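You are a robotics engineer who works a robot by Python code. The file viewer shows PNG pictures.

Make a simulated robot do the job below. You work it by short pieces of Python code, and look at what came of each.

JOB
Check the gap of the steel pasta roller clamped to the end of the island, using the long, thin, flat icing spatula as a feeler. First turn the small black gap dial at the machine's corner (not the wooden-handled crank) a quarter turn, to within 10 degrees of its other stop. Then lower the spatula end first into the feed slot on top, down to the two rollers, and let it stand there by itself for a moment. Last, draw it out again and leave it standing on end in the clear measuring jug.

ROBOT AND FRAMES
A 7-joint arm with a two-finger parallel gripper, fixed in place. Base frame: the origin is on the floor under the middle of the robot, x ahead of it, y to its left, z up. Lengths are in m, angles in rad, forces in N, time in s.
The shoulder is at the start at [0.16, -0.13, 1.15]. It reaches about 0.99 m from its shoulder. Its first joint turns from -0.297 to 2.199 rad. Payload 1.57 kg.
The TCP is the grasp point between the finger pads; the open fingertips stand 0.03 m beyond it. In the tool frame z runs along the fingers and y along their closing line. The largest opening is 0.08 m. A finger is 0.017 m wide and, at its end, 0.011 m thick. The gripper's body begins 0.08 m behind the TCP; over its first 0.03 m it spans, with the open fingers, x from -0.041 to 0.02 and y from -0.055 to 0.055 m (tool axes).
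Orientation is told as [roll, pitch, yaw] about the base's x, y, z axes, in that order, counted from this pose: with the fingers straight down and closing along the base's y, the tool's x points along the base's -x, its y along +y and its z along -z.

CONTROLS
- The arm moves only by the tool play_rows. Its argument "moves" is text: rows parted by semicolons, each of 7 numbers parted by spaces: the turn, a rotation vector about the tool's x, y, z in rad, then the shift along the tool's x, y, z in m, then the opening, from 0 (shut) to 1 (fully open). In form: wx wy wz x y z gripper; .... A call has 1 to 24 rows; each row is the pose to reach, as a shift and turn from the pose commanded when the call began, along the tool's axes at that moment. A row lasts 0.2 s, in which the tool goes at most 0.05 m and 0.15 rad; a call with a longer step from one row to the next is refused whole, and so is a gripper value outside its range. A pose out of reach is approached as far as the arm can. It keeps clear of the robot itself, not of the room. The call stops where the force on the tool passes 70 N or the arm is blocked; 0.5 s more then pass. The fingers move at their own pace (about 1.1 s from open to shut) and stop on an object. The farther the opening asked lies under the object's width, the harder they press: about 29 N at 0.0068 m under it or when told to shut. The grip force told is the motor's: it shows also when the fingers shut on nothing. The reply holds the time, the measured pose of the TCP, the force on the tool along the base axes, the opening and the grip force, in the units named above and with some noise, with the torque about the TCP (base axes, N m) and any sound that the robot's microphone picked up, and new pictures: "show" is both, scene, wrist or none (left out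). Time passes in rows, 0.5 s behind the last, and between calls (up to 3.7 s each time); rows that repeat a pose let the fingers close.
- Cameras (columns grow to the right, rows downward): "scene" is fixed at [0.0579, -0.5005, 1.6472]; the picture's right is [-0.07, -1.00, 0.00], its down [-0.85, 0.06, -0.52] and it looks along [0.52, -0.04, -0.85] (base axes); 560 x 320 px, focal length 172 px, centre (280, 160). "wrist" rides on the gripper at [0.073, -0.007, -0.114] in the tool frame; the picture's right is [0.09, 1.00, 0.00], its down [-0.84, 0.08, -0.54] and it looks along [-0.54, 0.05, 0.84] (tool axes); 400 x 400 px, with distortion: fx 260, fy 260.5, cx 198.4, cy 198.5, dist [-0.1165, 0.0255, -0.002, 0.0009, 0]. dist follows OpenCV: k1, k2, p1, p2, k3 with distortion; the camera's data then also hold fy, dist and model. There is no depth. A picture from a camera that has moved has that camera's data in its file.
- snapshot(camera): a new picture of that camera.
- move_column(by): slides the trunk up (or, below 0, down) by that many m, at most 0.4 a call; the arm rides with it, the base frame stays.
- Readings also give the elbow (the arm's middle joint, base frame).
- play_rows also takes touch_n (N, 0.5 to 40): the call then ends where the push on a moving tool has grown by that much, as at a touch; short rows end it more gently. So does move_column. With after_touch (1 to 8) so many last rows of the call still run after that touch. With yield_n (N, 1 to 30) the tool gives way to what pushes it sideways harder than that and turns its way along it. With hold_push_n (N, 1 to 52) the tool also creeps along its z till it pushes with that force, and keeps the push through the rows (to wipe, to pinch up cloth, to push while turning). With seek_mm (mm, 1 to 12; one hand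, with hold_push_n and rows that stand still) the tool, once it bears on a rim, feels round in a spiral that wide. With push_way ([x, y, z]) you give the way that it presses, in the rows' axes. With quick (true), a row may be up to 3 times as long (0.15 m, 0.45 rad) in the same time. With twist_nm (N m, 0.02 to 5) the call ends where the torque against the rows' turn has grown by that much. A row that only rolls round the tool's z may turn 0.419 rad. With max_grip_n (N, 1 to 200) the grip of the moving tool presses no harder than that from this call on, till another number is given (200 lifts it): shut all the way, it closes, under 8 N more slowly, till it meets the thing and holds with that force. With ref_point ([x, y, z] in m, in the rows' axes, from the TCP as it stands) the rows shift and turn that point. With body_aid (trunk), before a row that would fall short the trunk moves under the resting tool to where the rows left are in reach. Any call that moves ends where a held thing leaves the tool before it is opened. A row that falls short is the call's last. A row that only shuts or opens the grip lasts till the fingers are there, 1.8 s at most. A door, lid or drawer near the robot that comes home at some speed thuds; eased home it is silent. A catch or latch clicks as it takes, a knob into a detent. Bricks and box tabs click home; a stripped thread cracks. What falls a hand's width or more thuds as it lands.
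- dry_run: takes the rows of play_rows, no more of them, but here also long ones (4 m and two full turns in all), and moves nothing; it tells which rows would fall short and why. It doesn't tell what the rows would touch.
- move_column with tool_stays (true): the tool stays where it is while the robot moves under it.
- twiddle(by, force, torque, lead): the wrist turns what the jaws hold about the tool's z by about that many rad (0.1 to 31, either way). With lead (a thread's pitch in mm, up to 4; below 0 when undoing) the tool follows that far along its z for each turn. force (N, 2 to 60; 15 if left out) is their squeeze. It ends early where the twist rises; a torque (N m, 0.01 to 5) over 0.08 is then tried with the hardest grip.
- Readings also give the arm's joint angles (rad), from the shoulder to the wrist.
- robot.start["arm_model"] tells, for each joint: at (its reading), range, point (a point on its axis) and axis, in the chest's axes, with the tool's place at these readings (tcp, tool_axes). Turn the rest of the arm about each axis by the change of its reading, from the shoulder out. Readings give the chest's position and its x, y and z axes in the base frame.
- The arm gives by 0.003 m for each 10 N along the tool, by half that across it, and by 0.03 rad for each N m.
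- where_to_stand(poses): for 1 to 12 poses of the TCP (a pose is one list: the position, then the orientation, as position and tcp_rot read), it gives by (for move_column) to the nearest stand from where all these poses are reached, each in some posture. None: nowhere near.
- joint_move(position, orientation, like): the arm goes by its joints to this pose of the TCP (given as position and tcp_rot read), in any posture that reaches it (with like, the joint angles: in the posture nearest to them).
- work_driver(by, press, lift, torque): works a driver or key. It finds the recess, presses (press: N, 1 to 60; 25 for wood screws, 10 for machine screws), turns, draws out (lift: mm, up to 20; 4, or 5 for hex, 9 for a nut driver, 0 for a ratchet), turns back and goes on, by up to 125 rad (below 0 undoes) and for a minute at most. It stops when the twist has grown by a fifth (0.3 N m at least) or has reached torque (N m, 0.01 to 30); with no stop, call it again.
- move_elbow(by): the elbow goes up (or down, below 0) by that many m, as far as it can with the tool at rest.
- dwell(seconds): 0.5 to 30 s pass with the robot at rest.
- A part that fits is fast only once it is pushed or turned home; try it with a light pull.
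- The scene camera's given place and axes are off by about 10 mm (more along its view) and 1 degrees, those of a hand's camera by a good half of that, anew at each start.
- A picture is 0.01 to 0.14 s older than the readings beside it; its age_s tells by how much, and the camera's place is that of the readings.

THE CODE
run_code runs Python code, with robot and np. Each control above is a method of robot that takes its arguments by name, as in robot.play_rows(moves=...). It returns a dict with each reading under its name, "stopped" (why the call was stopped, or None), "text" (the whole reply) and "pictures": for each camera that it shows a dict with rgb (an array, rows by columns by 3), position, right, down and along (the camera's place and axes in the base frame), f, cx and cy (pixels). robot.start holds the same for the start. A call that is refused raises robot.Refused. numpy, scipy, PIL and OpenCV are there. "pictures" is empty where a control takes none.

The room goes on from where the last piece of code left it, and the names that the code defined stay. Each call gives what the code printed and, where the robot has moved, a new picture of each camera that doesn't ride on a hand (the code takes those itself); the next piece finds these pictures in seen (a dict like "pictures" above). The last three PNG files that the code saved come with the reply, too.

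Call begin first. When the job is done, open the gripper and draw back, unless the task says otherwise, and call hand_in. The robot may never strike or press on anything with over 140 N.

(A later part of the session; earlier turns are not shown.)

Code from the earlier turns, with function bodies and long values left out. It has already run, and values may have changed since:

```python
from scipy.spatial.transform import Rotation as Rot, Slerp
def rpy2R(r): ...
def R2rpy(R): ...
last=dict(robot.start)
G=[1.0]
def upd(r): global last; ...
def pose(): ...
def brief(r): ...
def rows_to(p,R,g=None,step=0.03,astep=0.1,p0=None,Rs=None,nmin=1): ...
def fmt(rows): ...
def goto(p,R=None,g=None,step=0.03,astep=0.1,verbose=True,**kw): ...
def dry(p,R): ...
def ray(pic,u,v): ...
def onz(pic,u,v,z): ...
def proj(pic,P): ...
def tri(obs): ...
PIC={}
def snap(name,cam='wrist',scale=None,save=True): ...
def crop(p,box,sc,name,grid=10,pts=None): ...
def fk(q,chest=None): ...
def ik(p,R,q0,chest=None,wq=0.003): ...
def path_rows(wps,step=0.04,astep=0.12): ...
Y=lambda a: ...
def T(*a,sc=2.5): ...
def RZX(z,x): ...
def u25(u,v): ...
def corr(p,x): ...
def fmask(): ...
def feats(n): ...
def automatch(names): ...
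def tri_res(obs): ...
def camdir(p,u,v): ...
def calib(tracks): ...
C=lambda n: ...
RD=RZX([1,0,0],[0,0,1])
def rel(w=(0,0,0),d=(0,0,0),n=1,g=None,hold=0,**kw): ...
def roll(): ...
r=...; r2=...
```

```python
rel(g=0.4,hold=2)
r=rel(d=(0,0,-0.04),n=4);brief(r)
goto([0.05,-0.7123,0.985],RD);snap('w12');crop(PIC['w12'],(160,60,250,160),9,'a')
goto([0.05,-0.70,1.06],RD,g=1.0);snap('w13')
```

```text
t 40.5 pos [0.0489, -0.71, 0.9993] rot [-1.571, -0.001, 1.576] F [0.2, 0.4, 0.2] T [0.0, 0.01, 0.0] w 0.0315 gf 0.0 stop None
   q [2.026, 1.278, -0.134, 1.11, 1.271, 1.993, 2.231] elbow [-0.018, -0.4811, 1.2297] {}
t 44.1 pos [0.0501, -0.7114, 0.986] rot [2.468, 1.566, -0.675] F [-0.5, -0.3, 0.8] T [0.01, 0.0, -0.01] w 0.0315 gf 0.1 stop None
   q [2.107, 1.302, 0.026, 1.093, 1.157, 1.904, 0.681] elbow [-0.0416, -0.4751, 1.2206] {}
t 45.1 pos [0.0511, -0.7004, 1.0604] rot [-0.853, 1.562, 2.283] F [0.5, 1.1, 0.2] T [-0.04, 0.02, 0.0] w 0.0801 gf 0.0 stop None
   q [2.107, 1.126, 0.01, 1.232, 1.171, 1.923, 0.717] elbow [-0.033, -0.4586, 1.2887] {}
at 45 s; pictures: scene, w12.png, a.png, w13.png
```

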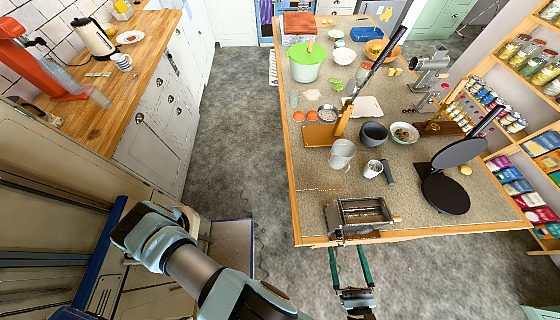

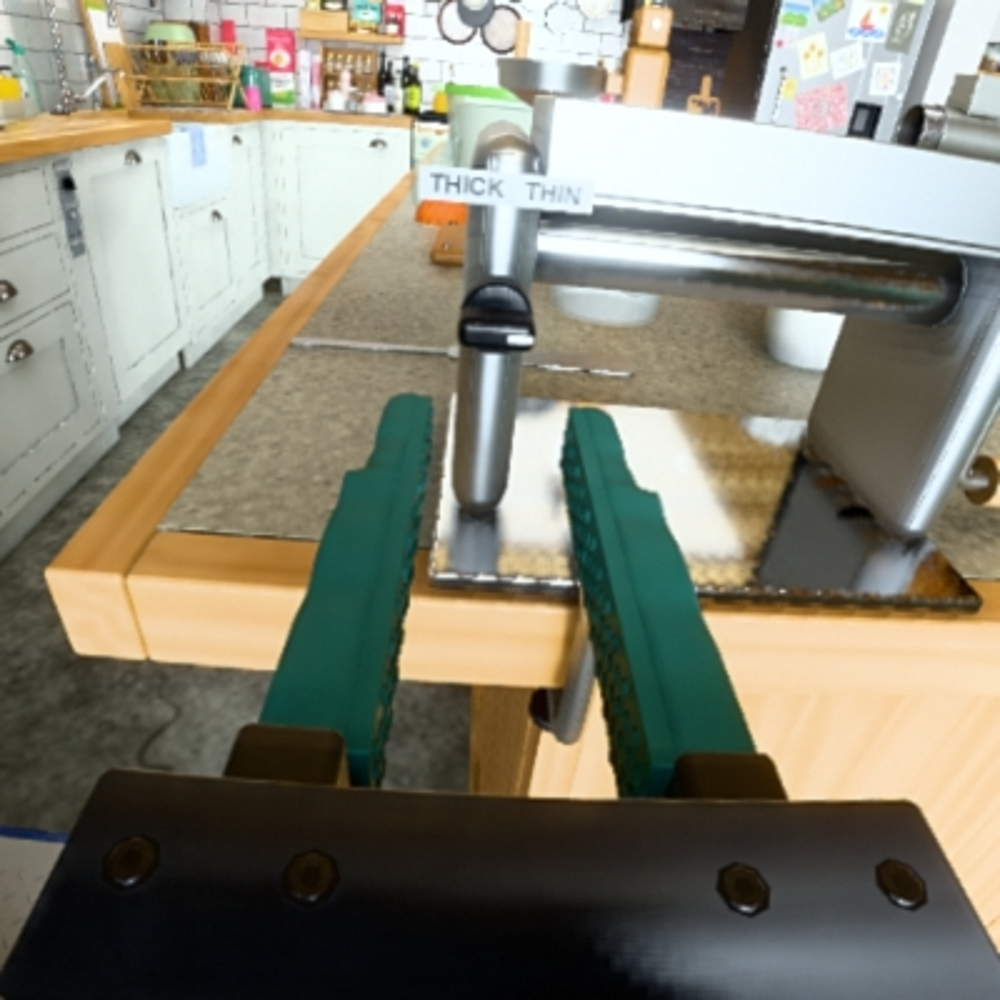

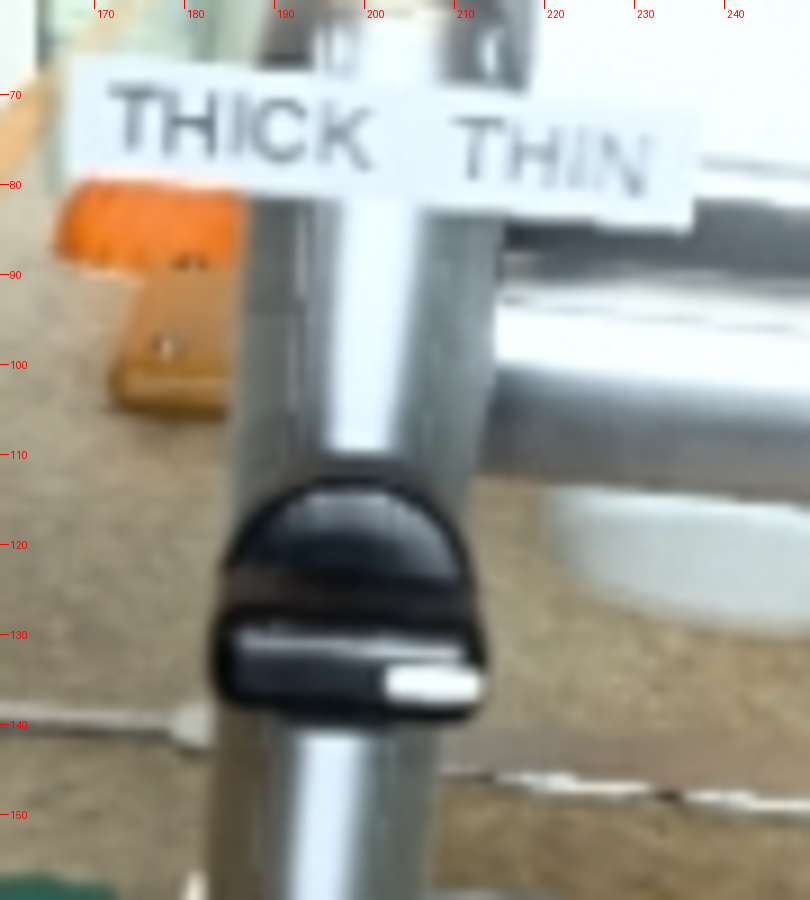

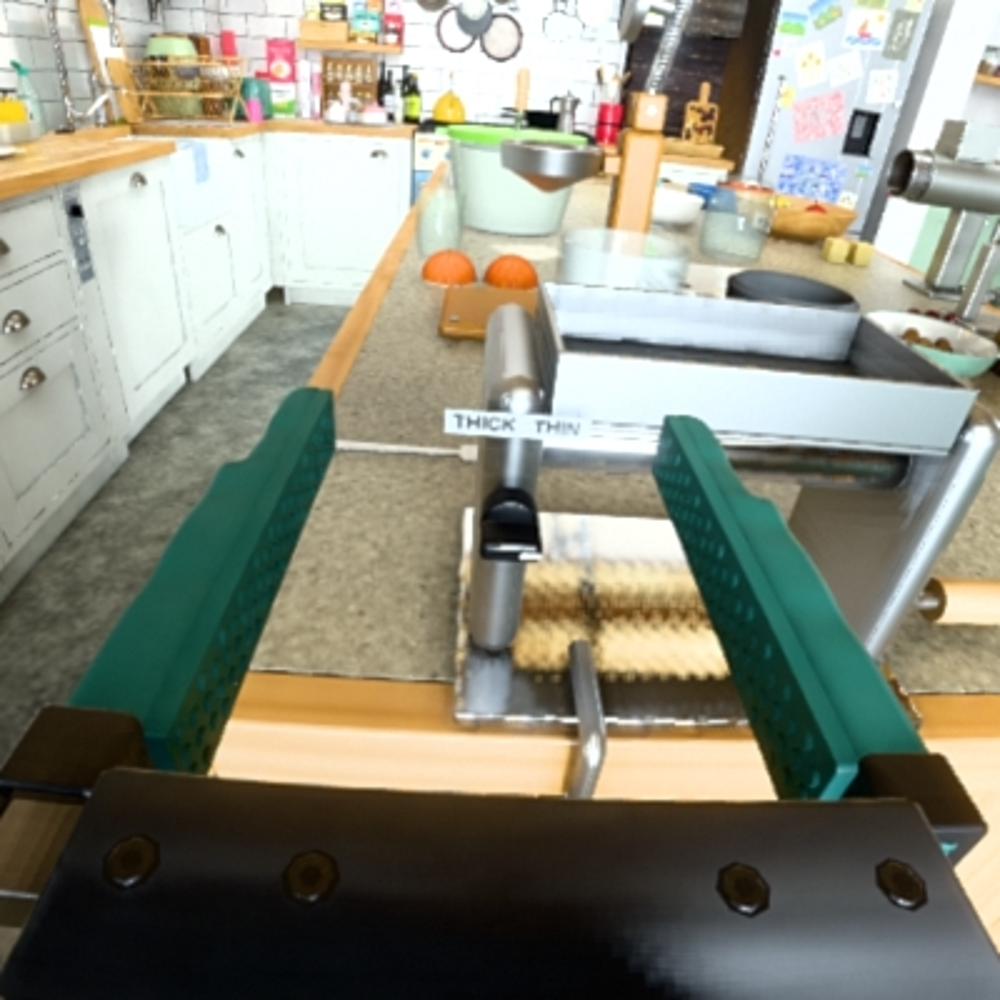

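```python
def run(wps,step=0.04,astep=0.12,check=True,**kw):
    wps=list(wps)
    while wps:
        k=len(wps)
        while k>1 and len(path_rows(wps[:k],step,astep))>24:k-=1
        rows=path_rows(wps[:k],step,astep)
        assert len(rows)<=24,len(rows)
        if check:
            t=robot.dry_run(moves=fmt(rows))['text']
            if 'every row' not in t: print(t);return None
        r=upd(robot.play_rows(moves=fmt(rows),**kw));wps=wps[k:]
        if r['stopped']: break
    brief(r);return r
run([([0.05,-0.68,1.12],RZX([1,0,-0.5],[0,1,0])),([0.12,-0.70,1.16],RZX([0.3,0,-1],[0,1,0])),([0.185,-0.74,1.13],Y(-90))])
snap('w14')
# camera looks straight down
Rv=RZX([0,0.5,-0.866],[0,1,0])
run([([0.185,-0.80,1.12],Y(-90))]);snap('w15')
```

```text
t 50.3 pos [0.1856, -0.7406, 1.1313] rot [0.005, -0.003, -1.565] F [-0.2, 0.4, -0.6] T [-0.01, -0.01, 0.02] w 0.0801 gf 0.1 stop None
   q [1.281, 0.648, -0.41, 1.344, 0.265, 1.199, -0.147] elbow [0.2231, -0.3956, 1.4503] {}
t 51.3 pos [0.1853, -0.8001, 1.1166] rot [-0.002, 0.002, -1.571] F [-0.4, -0.5, -0.3] T [-0.02, -0.04, 0.02] w 0.0801 gf 0.1 stop None
   q [1.344, 0.826, -0.391, 1.049, 0.291, 1.316, -0.12] elbow [0.2187, -0.4453, 1.3957] {}
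at 51 s; pictures: scene, w14.png, w15.png
```

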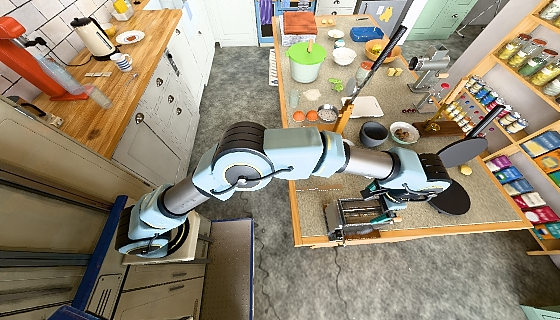

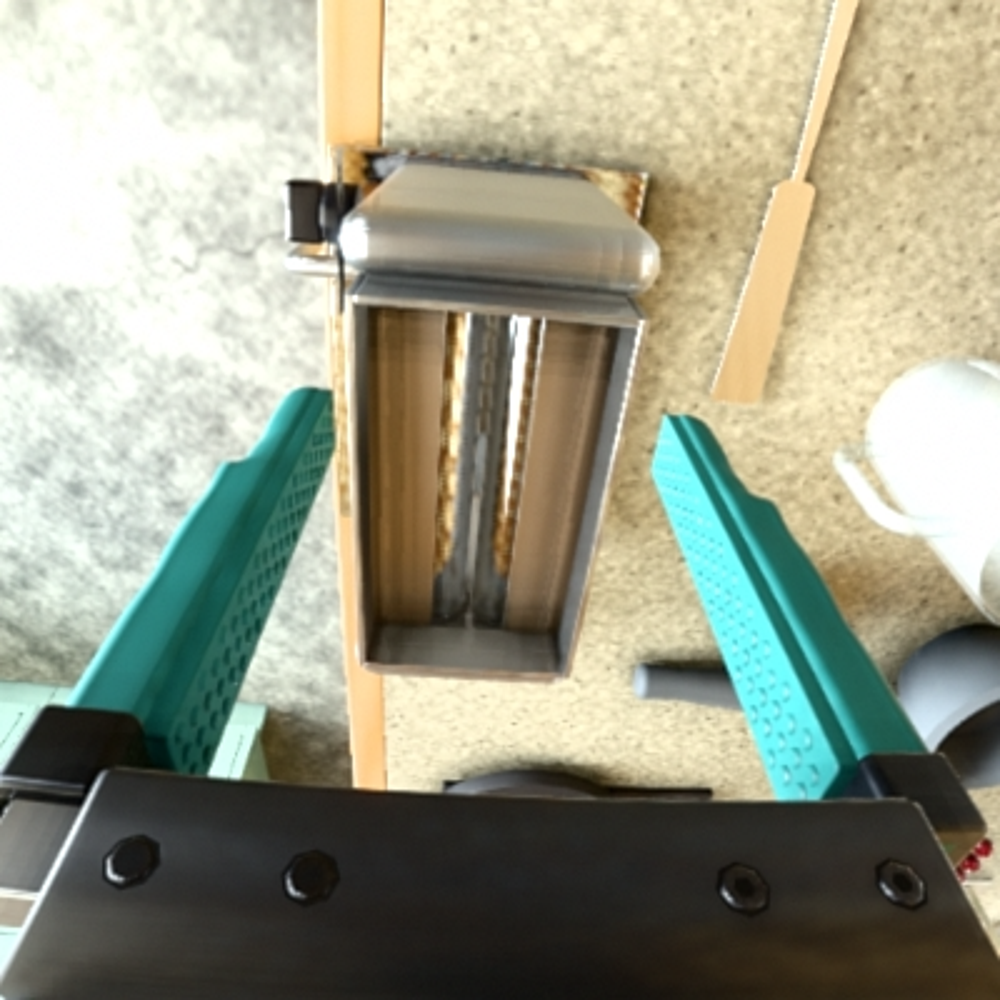

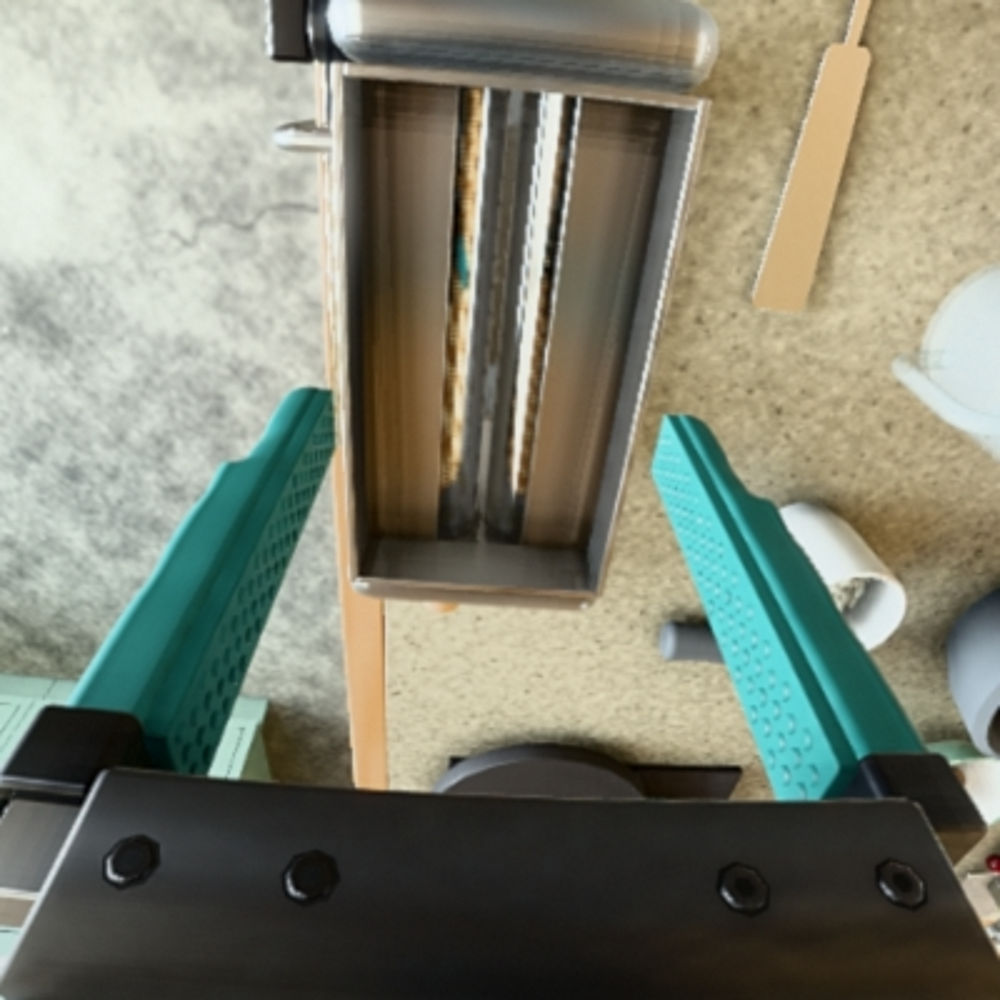

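```python
crop(PIC['w15'],(125,15,295,250),5,'a')
run([([0.30,-0.70,1.14],Y(-90)),([0.328,-0.66,1.02],Y(-90))]);snap('w16')
run([([0.328,-0.62,0.99],Y(-90))]);snap('w17')
```

```text
t 53.4 pos [0.3264, -0.6608, 1.0203] rot [-0.002, 0.0, -1.571] F [0.2, -0.3, 0.7] T [-0.02, 0.01, 0.02] w 0.0801 gf 0.0 stop None
   q [1.012, 0.642, -0.356, 1.695, 0.278, 0.853, 0.084] elbow [0.2919, -0.3656, 1.4519] {}
t 54.1 pos [0.3286, -0.6165, 0.9896] rot [-0.001, -0.001, -1.572] F [-1.0, -0.2, 0.1] T [0.03, 0.0, 0.0] w 0.0801 gf 0.0 stop None
   q [0.979, 0.611, -0.342, 1.857, 0.293, 0.721, 0.086] elbow [0.2964, -0.3499, 1.4599] {}
at 54 s; pictures: scene, a.png, w16.png, w17.png
```

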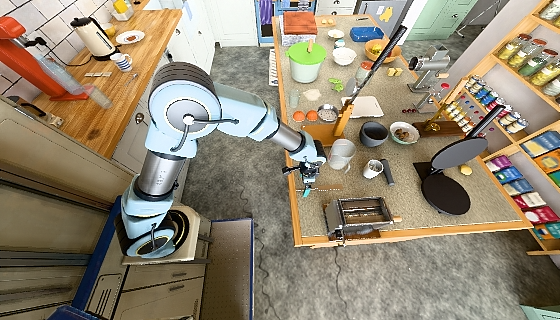

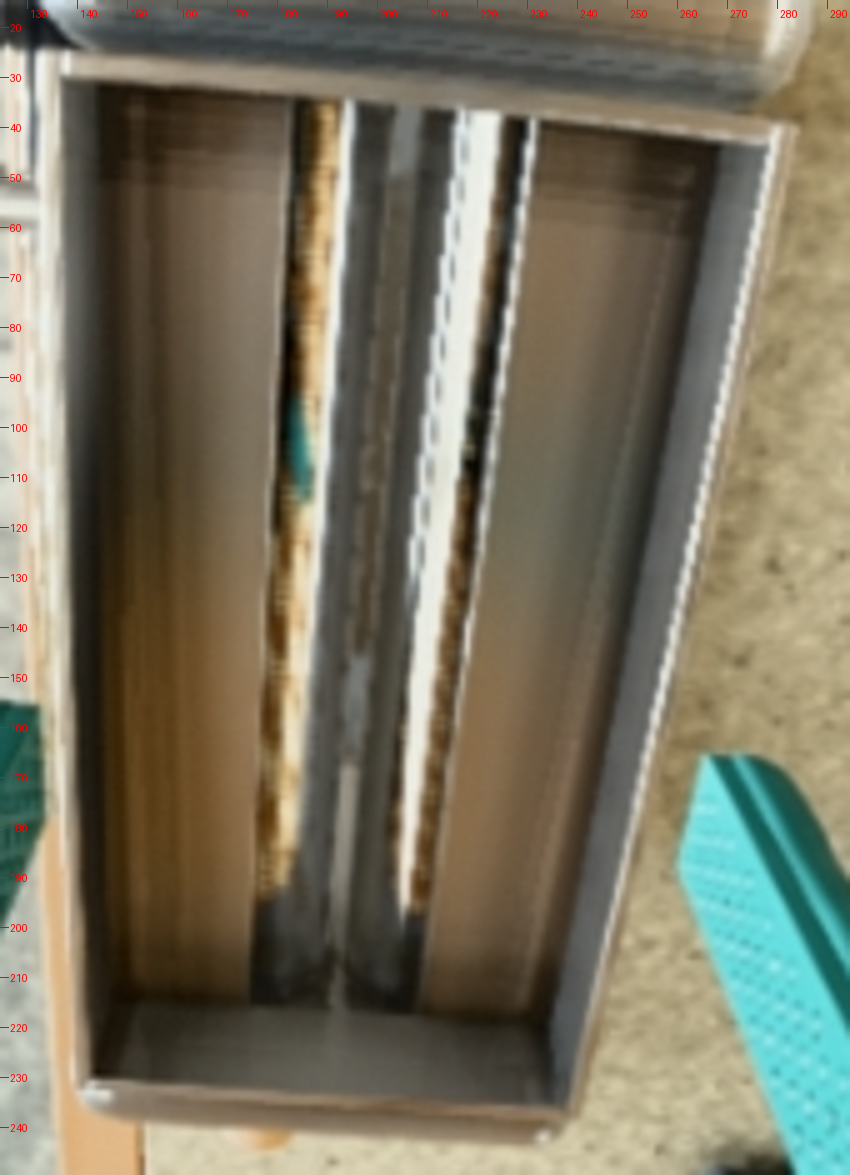

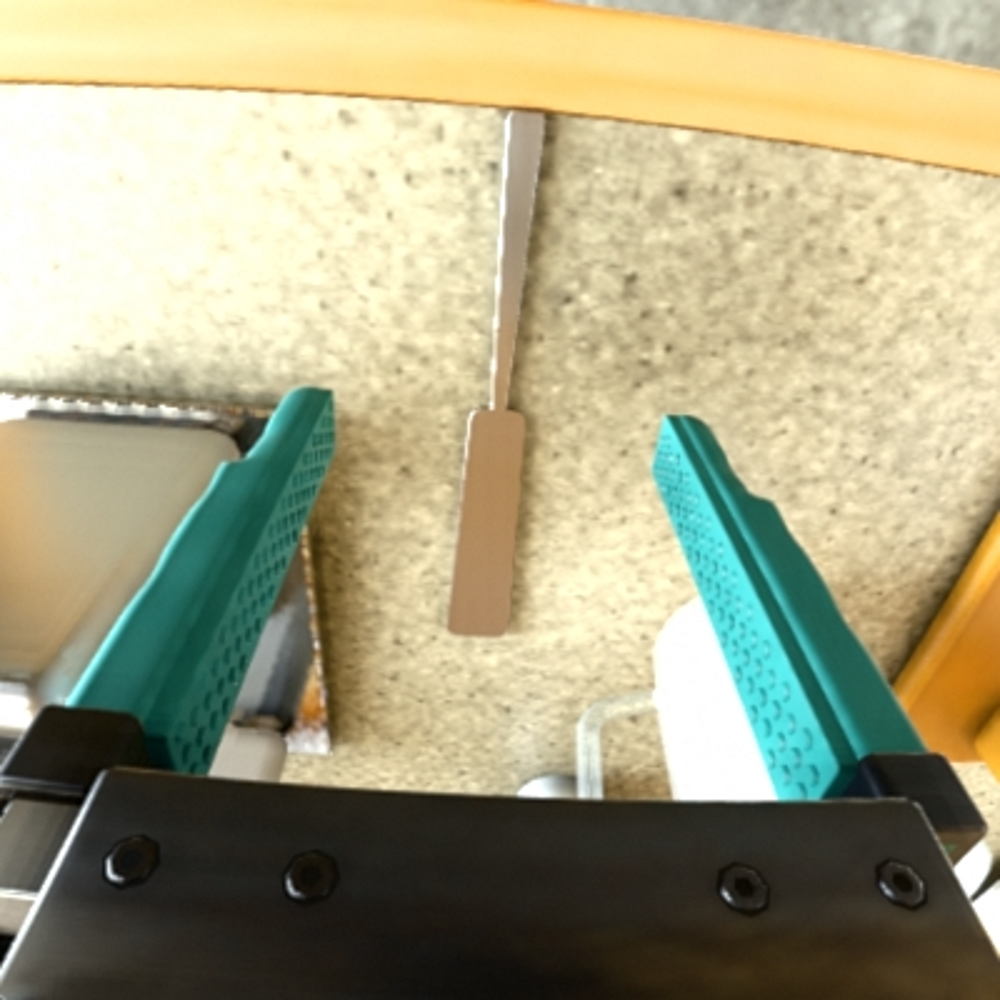

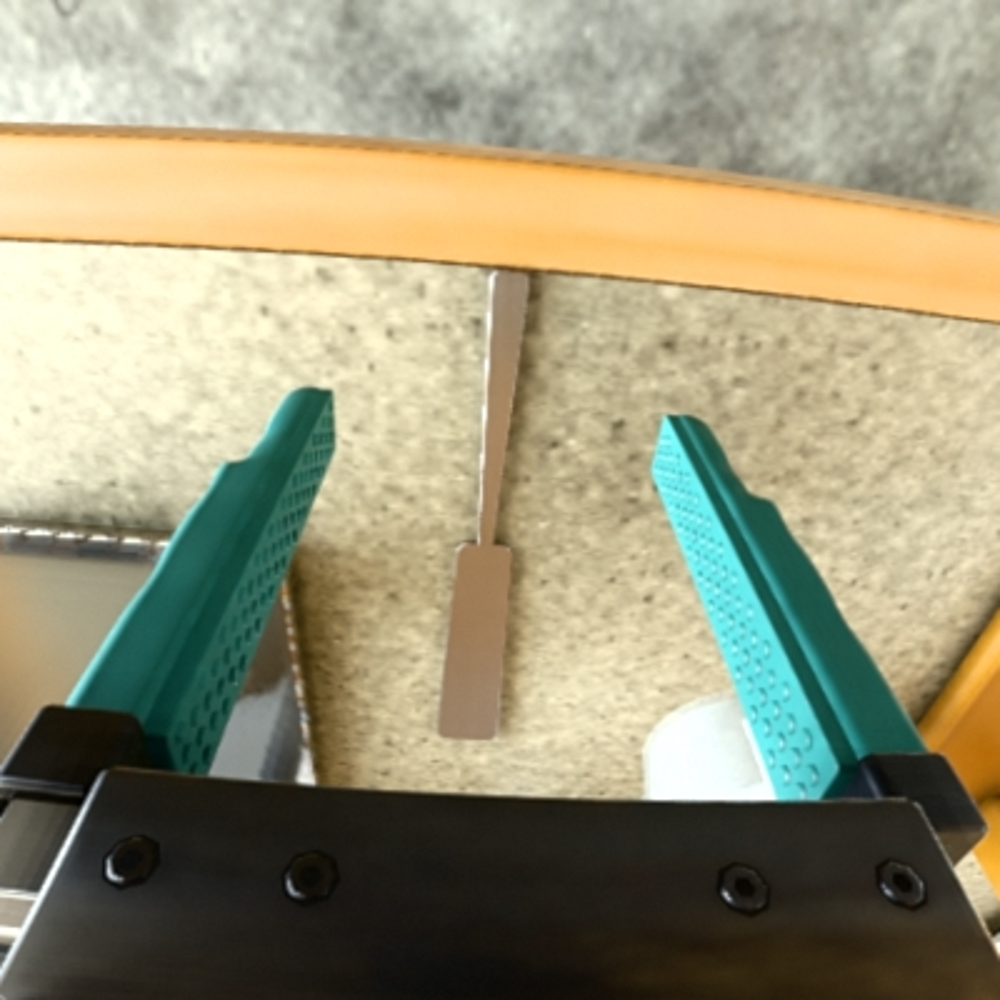

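```python
def TC(*a,sc=2.5): return tri([(C(n),(u+.5)/sc-.5,(v+.5)/sc-.5) for n,u,v in a])
print('hend',TC(('w16',526,112),('w17',509,271),('w9',280,381),('w12',292,341)))
print('shoulder',TC(('w16',497,410),('w17',484,545),('w14',795,181),('w15',848,45)))
print('tip',TC(('w16',478,636),('w17',466,739),('w14',737,403),('w15',780,311)))
for n,pts in (('w17',[(489,275),(528,277),(479,543),(495,543),(456,555),(511,557),(439,730),(496,733)]),):
    for u,v in pts: print(onz(C(n),*u25(u,v),0.909))
print('hop near -x',TC(('w14',351,291),('w15',341,62),('w13',556,352)))
print('hop near +x',TC(('w14',644,319),('w15',711,99),('w13',543,283)))
print('hop far -x',TC(('w14',360,665),('w15',352,585),('w13',978,392)))
print('hop far +x',TC(('w14',570,676),('w15',598,595),('w13',863,313)))
print('gap far',TC(('w14',469,618),('w15',481,535)))
for z in(1.0,1.01,1.02):print([onz(C('w15'),u,v,z) for u,v in [(206,40),(200,100),(196,150),(192.5,200)]],[onz(C('w14'),*u25(u,v),z) for u,v in [(490,325),(478,480),(471,590)]])
chest=np.array([0.16,0,1.15])
q=np.array(last['joint angles'])
for nm,p,R in [('B straight',[0.328,-0.525,0.908],RZX([0,-1,0],[1,0,0])),('B45',[0.328,-0.525,0.908],RZX([-1,-1,0],[1,-1,0])),('B30',[0.328,-0.525,0.908],RZX([-.5,-.866,0],[1,-1,0])),('B-45',[0.328,-0.525,0.908],RZX([1,-1,0],[-1,-1,0])),
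  ('ins45',[0.185,-0.79,1.27],RZX([0,-1,-1],[0,1,-1])),('jug45',[0.46,-0.81,1.27],RZX([-.0,-1,-1],[0,1,-1])),('A ins',[0.155,-0.79,1.25],RD),('A ins2',[0.155,-0.79,1.10],RD)]:
    qq,e=ik(np.array(p),R,q,chest);print(nm,qq,round(e,4),fk(qq,chest)[2][3])
```

```text
hend (array([ 0.3298, -0.5926,  0.9101]), [array([-0.5, -0.4]), array([0.6, 0.5]), array([-0.4,  0.6]), array([ 0.3, -0.5])])
shoulder (array([ 0.3292, -0.6934,  0.9075]), [array([-1.1, -0.8]), array([-0.5, -0.7]), array([0. , 0.6]), array([1.3, 0.7])])
tip (array([ 0.3307, -0.8114,  0.9093]), [array([-0.6, -0.3]), array([0.9, 0.5]), array([-0.6, -0.2]), array([0.3, 0.1])])
[ 0.3236 -0.5942  0.909 ]
[ 0.3351 -0.5938  0.909 ]
[ 0.3277 -0.6923  0.909 ]
[ 0.3336 -0.6918  0.909 ]
[ 0.3194 -0.6986  0.909 ]
[ 0.3402 -0.6979  0.909 ]
[ 0.3165 -0.8051  0.909 ]
[ 0.3436 -0.8051  0.909 ]
hop near -x (array([ 0.1423, -0.7237,  1.0579]), [array([0.2, 0.1]), array([-0. , -2.3]), array([1.4, 0.2])])
hop near +x (array([ 0.228 , -0.7245,  1.0578]), [array([0.5, 0.3]), array([-0.6, -0.6]), array([0.1, 0. ])])
hop far -x (array([ 0.1411, -0.8787,  1.0584]), [array([0.2, 0.4]), array([ 0., -1.]), array([ 0.7, -0.2])])
hop far +x (array([ 0.2279, -0.8767,  1.0589]), [array([-1.1, -0.1]), array([1.2, 0.3]), array([-0.1,  0.1])])
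gap far (array([ 0.1855, -0.8781,  1.0261]), [array([-0.2, -0. ]), array([0.2, 0. ])])
[array([ 0.1845, -0.7306,  1.    ]), array([ 0.184, -0.777,  1.   ]), array([ 0.1844, -0.823 ,  1.    ]), array([ 0.1853, -0.8794,  1.    ])] [array([ 0.1844, -0.7496,  1.    ]), array([ 0.1851, -0.8198,  1.    ]), array([ 0.1864, -0.8841,  1.    ])]
[array([ 0.1842, -0.7305,  1.01  ]), array([ 0.1838, -0.7749,  1.01  ]), array([ 0.1841, -0.8189,  1.01  ]), array([ 0.185 , -0.8728,  1.01  ])] [array([ 0.1841, -0.7463,  1.01  ]), array([ 0.1848, -0.8136,  1.01  ]), array([ 0.186 , -0.8753,  1.01  ])]
[array([ 0.184 , -0.7304,  1.02  ]), array([ 0.1835, -0.7727,  1.02  ]), array([ 0.1839, -0.8148,  1.02  ]), array([ 0.1847, -0.8662,  1.02  ])] [array([ 0.1838, -0.743 ,  1.02  ]), array([ 0.1845, -0.8074,  1.02  ]), array([ 0.1857, -0.8664,  1.02  ])]
B straight [ 0.4084  1.3294 -0.2994  2.4306  1.0169 -1.6269  2.2335] 0.0002 [ 0.5223 -0.2997  1.2106]
B45 [ 0.183   1.2839 -0.4741  2.0247  2.0175 -1.1063  1.4894] 0.0001 [ 0.546  -0.2199  1.2312]
B30 [ 0.0442  1.3495 -0.5584  2.1842  1.7513 -0.9605  1.7709] 0.0001 [ 0.5586 -0.1686  1.2066]
B-45 [ 1.4964  1.278  -0.028   2.4373 -0.8133 -2.0071 -1.9562] 0.0002 [ 0.1881 -0.5263  1.2292]
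ins45 [ 1.1906  0.3168 -0.4193  1.652   0.2571  0.4201 -0.1598] 0.0 [ 0.204  -0.2843  1.522 ]
jug45 [ 0.6554  0.6297 -0.6787  1.2504  0.0724  0.6452  0.4421] 0.0 [ 0.3522 -0.3093  1.4581]
A ins [1.9942 0.9692 0.1954 0.9953 1.3043 1.7996 1.1802] 0.0001 [ 0.0212 -0.456   1.3467]
A ins2 [1.9927 1.1669 0.1875 1.0303 1.2294 1.755  0.9488] 0.0001 [ 0.0085 -0.485   1.2733]
at 54 s; pictures: none, as the robot has not moved
```

```python
def probe(x,y,z0=0.947,depth=0.016,tn=3):
    goto([x,y,z0],Y(-90),verbose=False)
    goto([x,y,z0],Y(-90),verbose=False)
    f0=upd(robot.dwell(seconds=0.5))['ft_force']
    r=rel(d=(0,0,depth),n=int(depth/0.001),touch_n=tn)
    r2=upd(robot.dwell(seconds=0.5))
    print((x,y),r['position'],r2['position'],f0,r2.get('mean force'),r['stopped'])
    goto([x,y,z0+0.005],Y(-90),verbose=False)
goto([0.30,-0.62,0.97],Y(-90),g=0);rel(hold=3)
print(last['grip_width'])
probe(0.30,-0.62)
probe(0.3297,-0.62)
probe(0.30,-0.575)
snap('w18')
```

```text
t 55.0 pos [0.3006, -0.6219, 0.9689] rot [0.003, 0.0, -1.57] F [0.4, -0.6, 0.2] T [0.02, 0.01, -0.01] w 0.053 gf 0.0 stop None
   q [1.052, 0.641, -0.321, 1.878, 0.312, 0.672, 0.01] elbow [0.284, -0.3709, 1.4521] {}
0.0
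(0.3, -0.62) [0.3019, -0.6193, 0.9399] [0.3019, -0.6194, 0.9399] [-1.2, 0.2, 0.5] [0.15, 0.89, 0.98] stopped in row 10: the force on the tool changed by as much as was asked; the commanded pose now lies on the row's line, as far along as the tool got
(0.3297, -0.62) [0.3295, -0.6207, 0.9441] [0.3295, -0.6207, 0.9441] [-0.4, -0.1, -0.8] [-0.03, -0.2, 0.03] stopped in row 8: the force on the tool changed by as much as was asked; the commanded pose now lies on the row's line, as far along as the tool got
(0.3, -0.575) [0.3023, -0.5757, 0.9403] [0.3023, -0.5757, 0.9403] [0.7, -1.0, 0.0] [0.53, 0.97, 1.59] stopped in row 9: the force on the tool changed by as much as was asked; the commanded pose now lies on the row's line, as far along as the tool got
at 72 s; pictures: scene, w18.png
```

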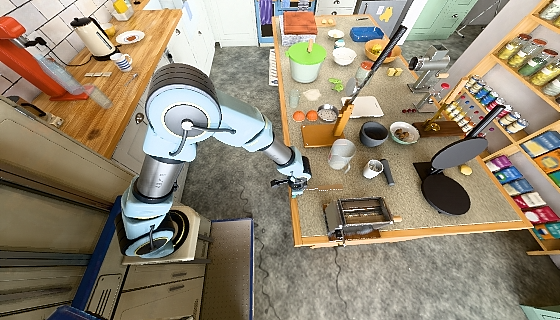

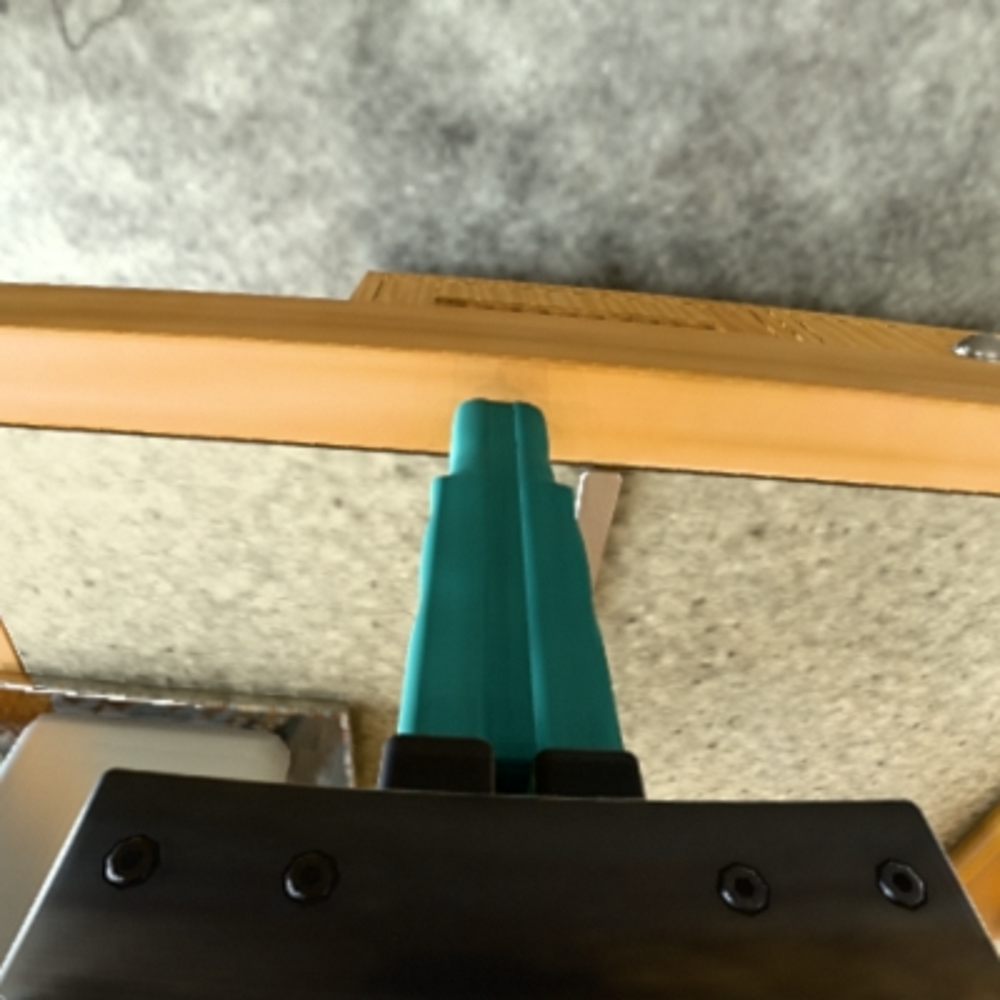

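```python
goto([0.30,-0.59,0.962],Y(-90),g=0.35)
goto([0.3297,-0.612,0.955],Y(-90),step=0.015)
goto([0.3297,-0.612,0.947],Y(-90),step=0.004)
r=rel(d=(0,0,0.010),n=10,touch_n=3);brief(r)
r=rel(d=(0,0,-0.0008),n=1);brief(r)
snap('w19')
r=rel(g=0,hold=2,max_grip_n=20);brief(r)
snap('w20')
```

```text
t 72.9 pos [0.3014, -0.5908, 0.9617] rot [0.0, 0.0, -1.571] F [-0.2, 0.4, -0.5] T [0.0, -0.01, -0.02] w 0.0279 gf 0.0 stop None
   q [1.028, 0.602, -0.312, 1.986, 0.312, 0.6, 0.023] elbow [0.2796, -0.3584, 1.4628] {}
t 74.1 pos [0.33, -0.6115, 0.9558] rot [0.0, 0.0, -1.571] F [-0.3, -0.2, -0.1] T [-0.01, 0.0, 0.03] w 0.0279 gf 0.0 stop None
   q [0.997, 0.661, -0.309, 1.887, 0.318, 0.642, 0.07] elbow [0.3002, -0.3683, 1.4478] {}
t 74.9 pos [0.3291, -0.6118, 0.9472] rot [0.0, 0.0, -1.571] F [-1.4, 0.4, -0.3] T [0.01, -0.06, 0.04] w 0.0279 gf 0.1 stop None
   q [1.004, 0.677, -0.3, 1.888, 0.325, 0.623, 0.063] elbow [0.302, -0.374, 1.4407] {}
t 77.2 pos [0.3295, -0.6131, 0.9407] rot [0.0, 0.0, -1.571] F [-0.7, -0.9, -0.2] T [0.0, -0.02, 0.01] w 0.0279 gf 0.0 stop stopped in row 9: the force on the tool changed by as much as was asked; the commanded pose now lies on the row's line, as far along as the tool got
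   q [1.009, 0.691, -0.295, 1.885, 0.328, 0.611, 0.059] elbow [0.3022, -0.3794, 1.434] {}
t 77.4 pos [0.3294, -0.6131, 0.9408] rot [0.0, 0.0, -1.571] F [0.3, -0.6, 0.7] T [0.03, 0.01, -0.03] w 0.0279 gf 0.1 stop None
   q [1.009, 0.691, -0.295, 1.885, 0.328, 0.611, 0.059] elbow [0.3022, -0.3794, 1.434] {}
t 79.5 pos [0.3301, -0.6125, 0.9405] rot [0.006, -0.002, -1.567] F [-0.4, 0.0, 1.4] T [0.08, 0.05, 0.02] w 0.0103 gf 17.5 stop None
   q [1.016, 0.689, -0.29, 1.888, 0.332, 0.607, 0.052] elbow [0.3015, -0.3791, 1.4395] {}
at 80 s; pictures: scene, w19.png, w20.png
```

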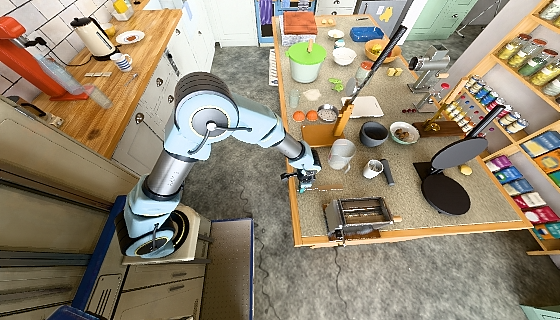

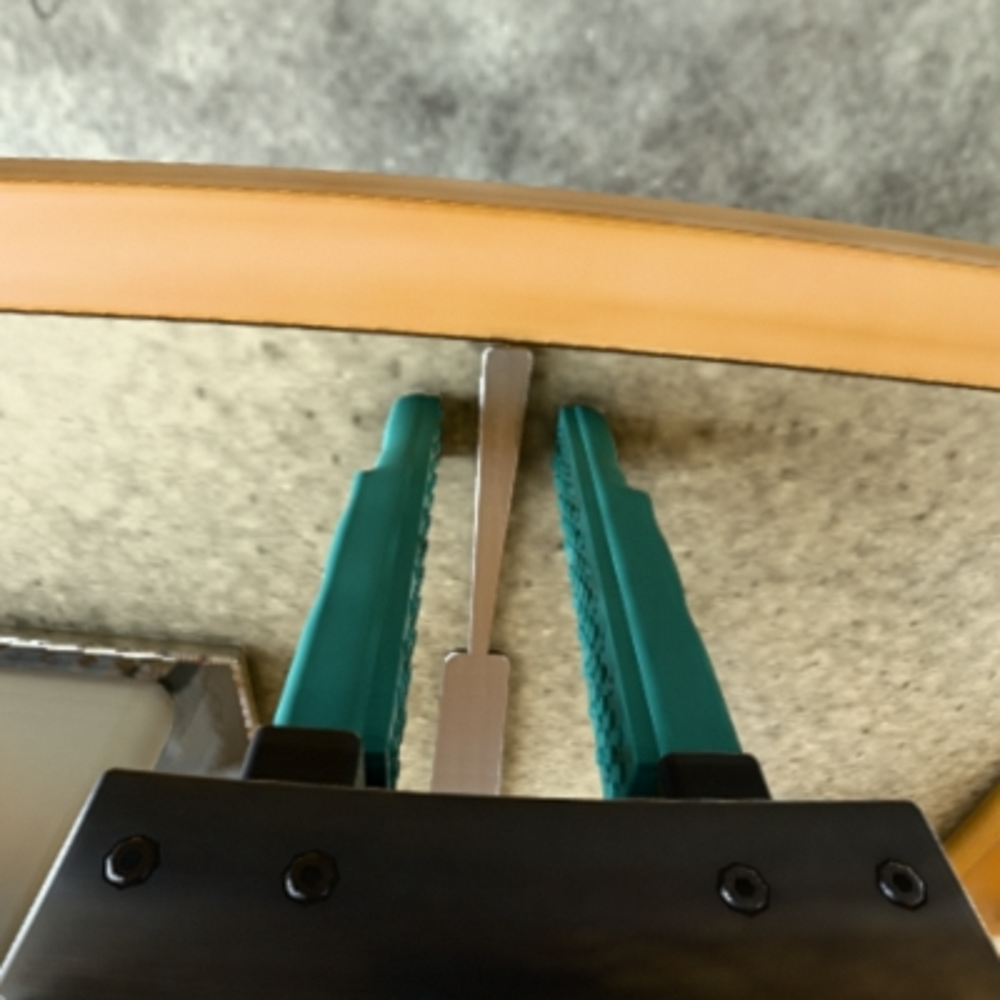

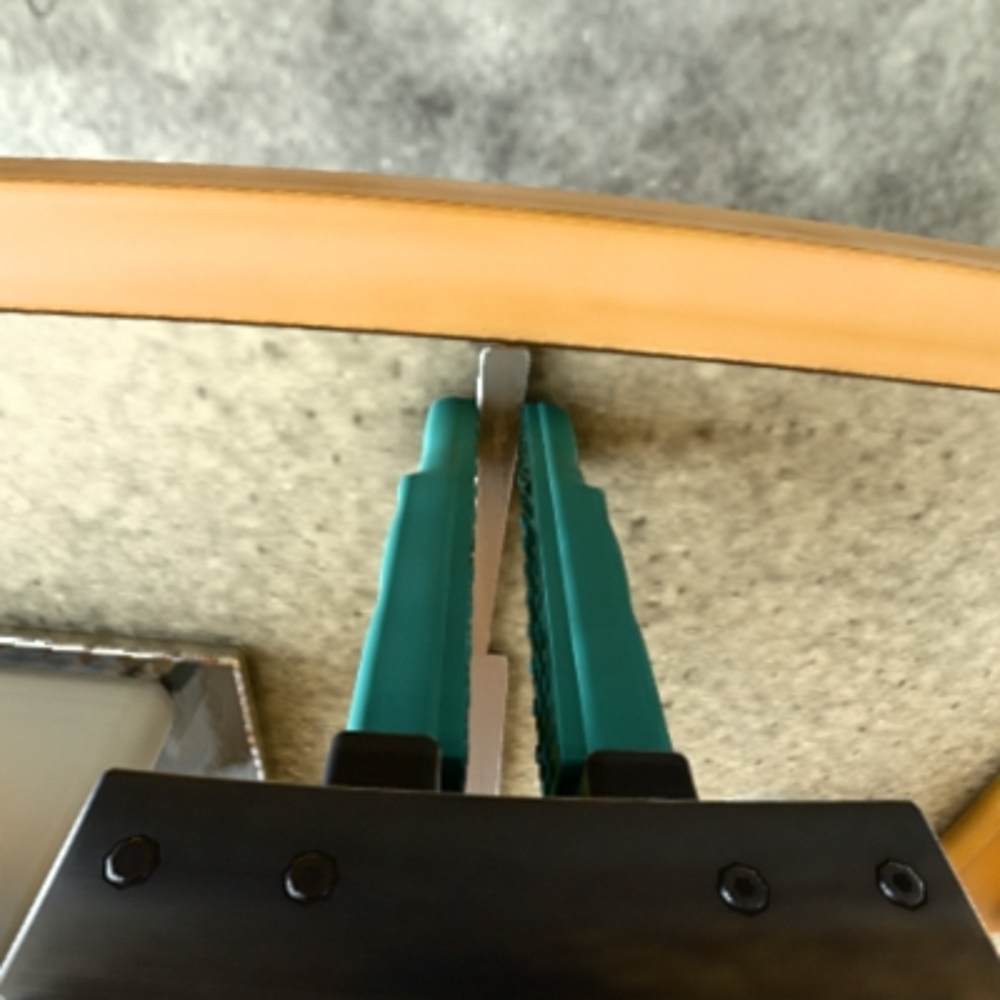

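```python
r=rel(d=(0,0,-0.003),n=2);brief(r)
r=rel(d=(0.04,0,0),n=8,touch_n=6);brief(r);snap('w21')
if not r['stopped'] and r['grip_width']>0.008:
    r=rel(d=(0.045,0,0),n=9,touch_n=6);brief(r);snap('w22')
```

```text
t 80.4 pos [0.3292, -0.6127, 0.944] rot [0.005, 0.002, -1.567] F [0.2, -0.6, 0.5] T [0.07, -0.01, 0.02] w 0.0103 gf 17.3 stop None
   q [1.014, 0.684, -0.293, 1.883, 0.326, 0.621, 0.054] elbow [0.301, -0.3755, 1.4421] {}
t 82.5 pos [0.3295, -0.5714, 0.944] rot [0.003, 0.001, -1.57] F [-0.4, 0.2, 1.0] T [0.07, 0.0, -0.01] w 0.0103 gf 16.9 stop None
   q [0.974, 0.621, -0.291, 2.018, 0.33, 0.548, 0.072] elbow [0.3002, -0.358, 1.4548] {}
t 84.8 pos [0.3299, -0.5261, 0.9451] rot [-0.003, 0.0, -1.566] F [-0.5, 0.2, -0.4] T [0.06, 0.0, 0.01] w 0.0103 gf 16.8 stop None
   q [0.93, 0.562, -0.286, 2.154, 0.335, 0.468, 0.091] elbow [0.3001, -0.3355, 1.4695] {}
at 85 s; pictures: scene, w21.png, w22.png
```

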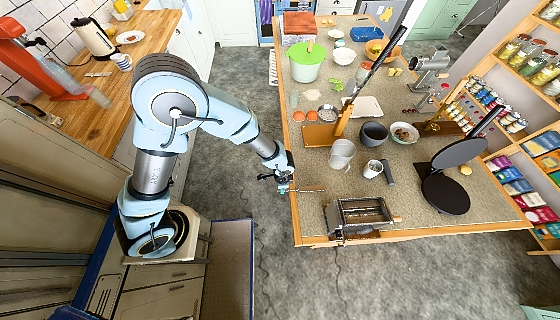

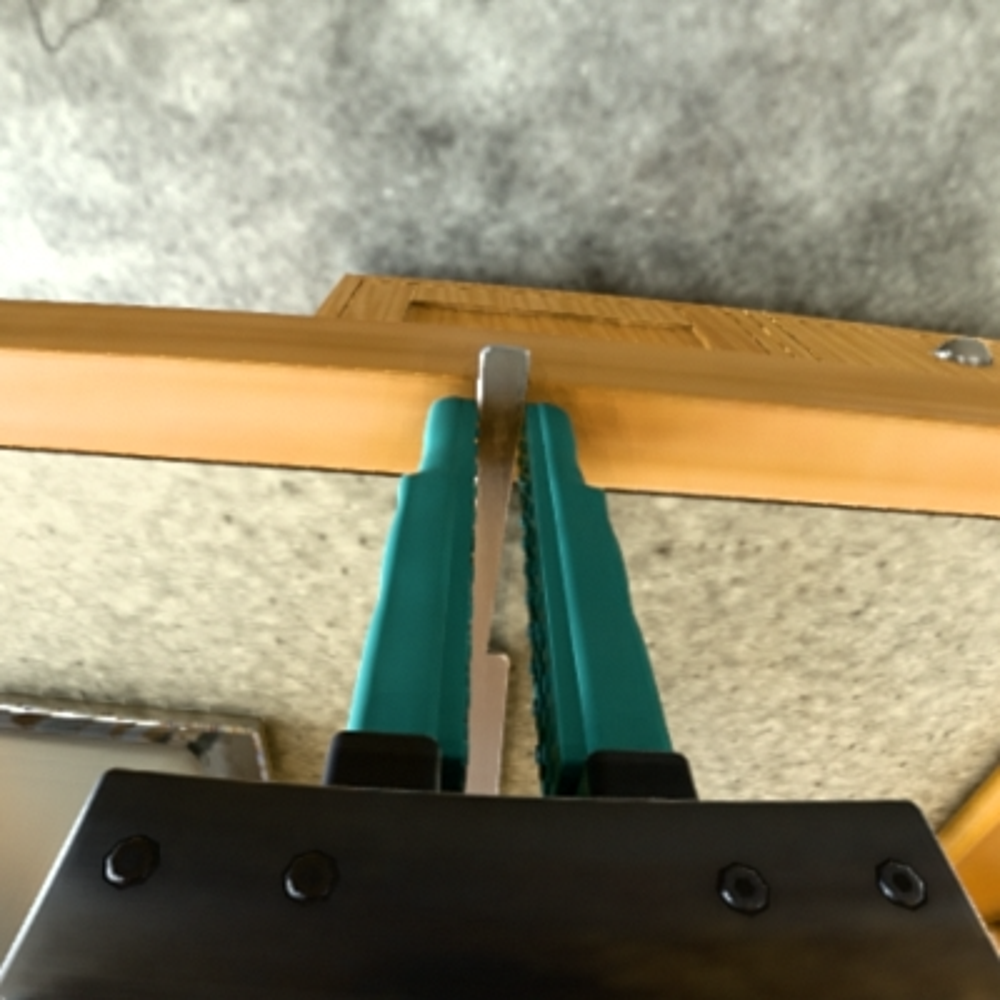

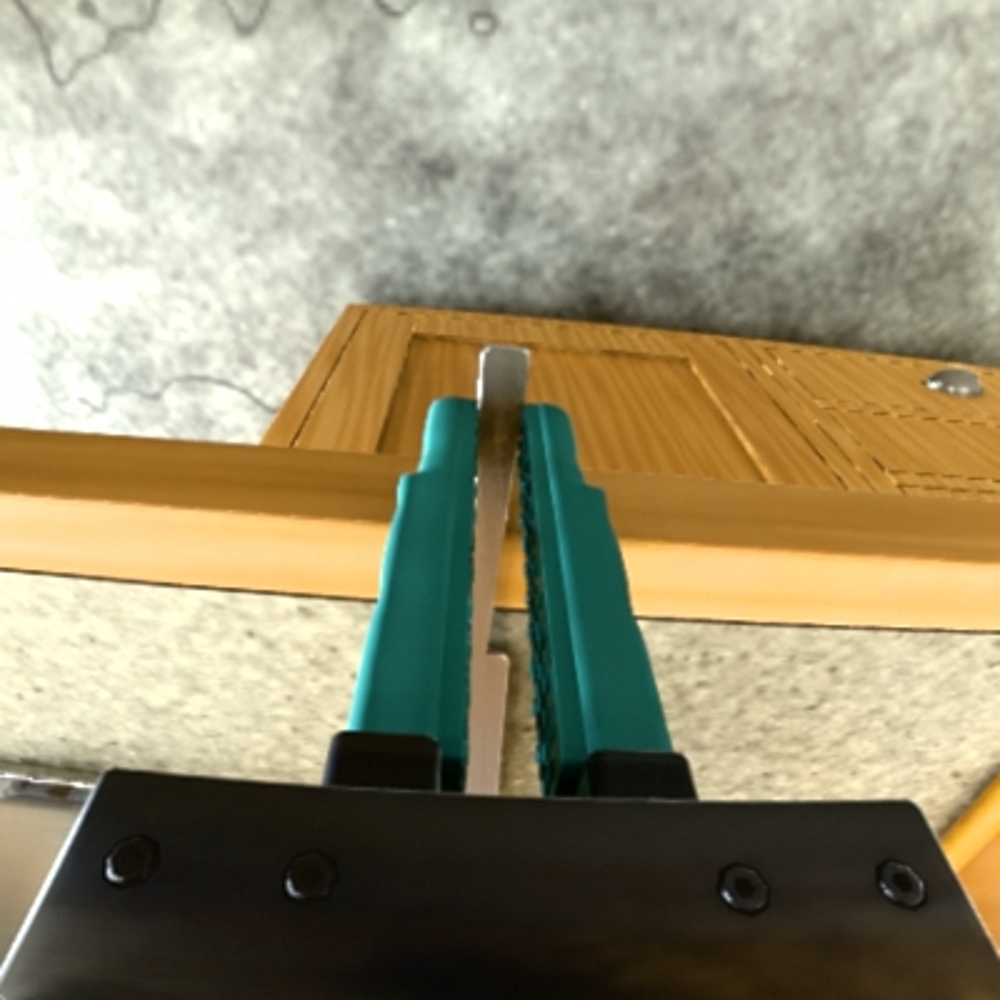

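```python
r=rel(d=(0,0,0.0035),n=4,touch_n=3);brief(r)
r=rel(g=0.45,hold=2);brief(r)
r=rel(d=(0,0,-0.05),n=4);brief(r);snap('w23')
a=np.radians(35)
zB=np.array([-np.sin(a),-np.cos(a),0]);RB=RZX(zB,[np.cos(a),-np.sin(a),0]);print(RB)
Pc=np.array([0.3297,-0.532,0.912])
pB=Pc-zB*0.012
pre=pB-zB*0.09
q=np.array(last['joint angles']);p0,Rs=pose()
sl=Slerp([0,1],Rot.from_matrix([Rs,RB]))
for t in np.linspace(0.1,1,10):
    p=p0+(pre+[0,0,0.07]-p0)*t;q,e=ik(p,sl(t).as_matrix(),q);print(q,round(e,4),fk(q)[2][3])
for p in(pre,pB):
    q,e=ik(p,RB,q);print(q,round(e,4),fk(q)[2][3])
wps=[(pre+[0,0,0.07],RB),(pre,RB),(pB,RB)]
rows=path_rows(wps,0.05,0.15);print(len(rows));print(robot.dry_run(moves=fmt(rows))['text'])
```

```text
t 86.0 pos [0.329, -0.526, 0.9409] rot [0.0, -0.002, -1.566] F [0.4, -0.2, -0.2] T [0.03, -0.01, 0.0] w 0.0103 gf 16.4 stop None
   q [0.935, 0.569, -0.279, 2.154, 0.34, 0.457, 0.086] elbow [0.2985, -0.3346, 1.4692] {}
t 87.2 pos [0.3287, -0.5256, 0.9405] rot [0.0, -0.002, -1.566] F [-0.7, 0.6, -0.9] T [-0.02, -0.03, 0.03] w 0.0361 gf 0.1 stop None
   q [0.935, 0.569, -0.279, 2.155, 0.34, 0.456, 0.086] elbow [0.2977, -0.3363, 1.4697] {}
t 88.4 pos [0.3285, -0.5269, 0.9908] rot [0.0, -0.002, -1.566] F [-0.8, 0.1, 0.5] T [0.03, 0.03, -0.02] w 0.0361 gf 0.1 stop None
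   q [0.883, 0.463, -0.344, 2.14, 0.278, 0.579, 0.14] elbow [0.2845, -0.305, 1.4932] {}
[[ 0.8192  0.     -0.5736]
 [-0.5736  0.     -0.8192]
 [ 0.      1.      0.    ]]
[ 0.8682  0.398  -0.322   2.2812  0.3919  0.3152  0.2129] 0.0 [ 0.2734 -0.2825  1.5075]
[ 0.9273  0.3516 -0.1925  2.4162  0.4975  0.0154  0.3069] 0.0 [ 0.2588 -0.2735  1.5155]
[ 0.9574  0.3525 -0.0673  2.5309  0.512  -0.3045  0.5266] 0.0 [ 0.2589 -0.2744  1.5151]
[ 0.8656  0.4105 -0.036   2.5656  0.6745 -0.5657  0.6621] 0.0138 [ 0.2862 -0.2799  1.5043]
[ 0.7445  0.5129 -0.0025  2.5656  0.8746 -0.8379  0.8265] 0.0243 [ 0.3302 -0.2863  1.4823]
[ 0.6291  0.6358  0.0258  2.5656  1.0439 -1.103   1.057 ] 0.0182 [ 0.3793 -0.2877  1.4515]
[ 0.5411  0.7392  0.0445  2.559   1.2033 -1.2963  1.2853] 0.0 [ 0.4181 -0.2824  1.422 ]
[ 0.4743  0.8376  0.0593  2.4557  1.4239 -1.4172  1.4163] 0.0 [ 0.4504 -0.2758  1.3912]
[ 0.4315  0.9193  0.0605  2.3312  1.624  -1.5154  1.5238] 0.0 [ 0.4733 -0.2709  1.3639]
[ 0.4067  0.9864  0.0495  2.1966  1.804  -1.6019  1.6198] 0.0 [ 0.489  -0.2689  1.3403]
[ 0.4034  1.1719  0.0437  2.0916  1.7986 -1.5831  1.698 ] 0.0 [ 0.516  -0.2793  1.2711]
[ 0.527   1.1743 -0.0735  2.1239  1.6154 -1.4958  1.7227] 0.0 [ 0.4927 -0.3261  1.2702]
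21
would fall short: row 6, 7, 8, 9, 10, 11, 12, 13, 14, 15, 16, 17, 18, 19, 20, 21 (row 6: joint 4 at its end (1 is at the shoulder); short by 0.003 m and 0.052 rad; another posture of the arm reaches the last pose; with body_aid the robot looks for a place from which the rows are in reach)
at 88 s; pictures: scene, w23.png
```

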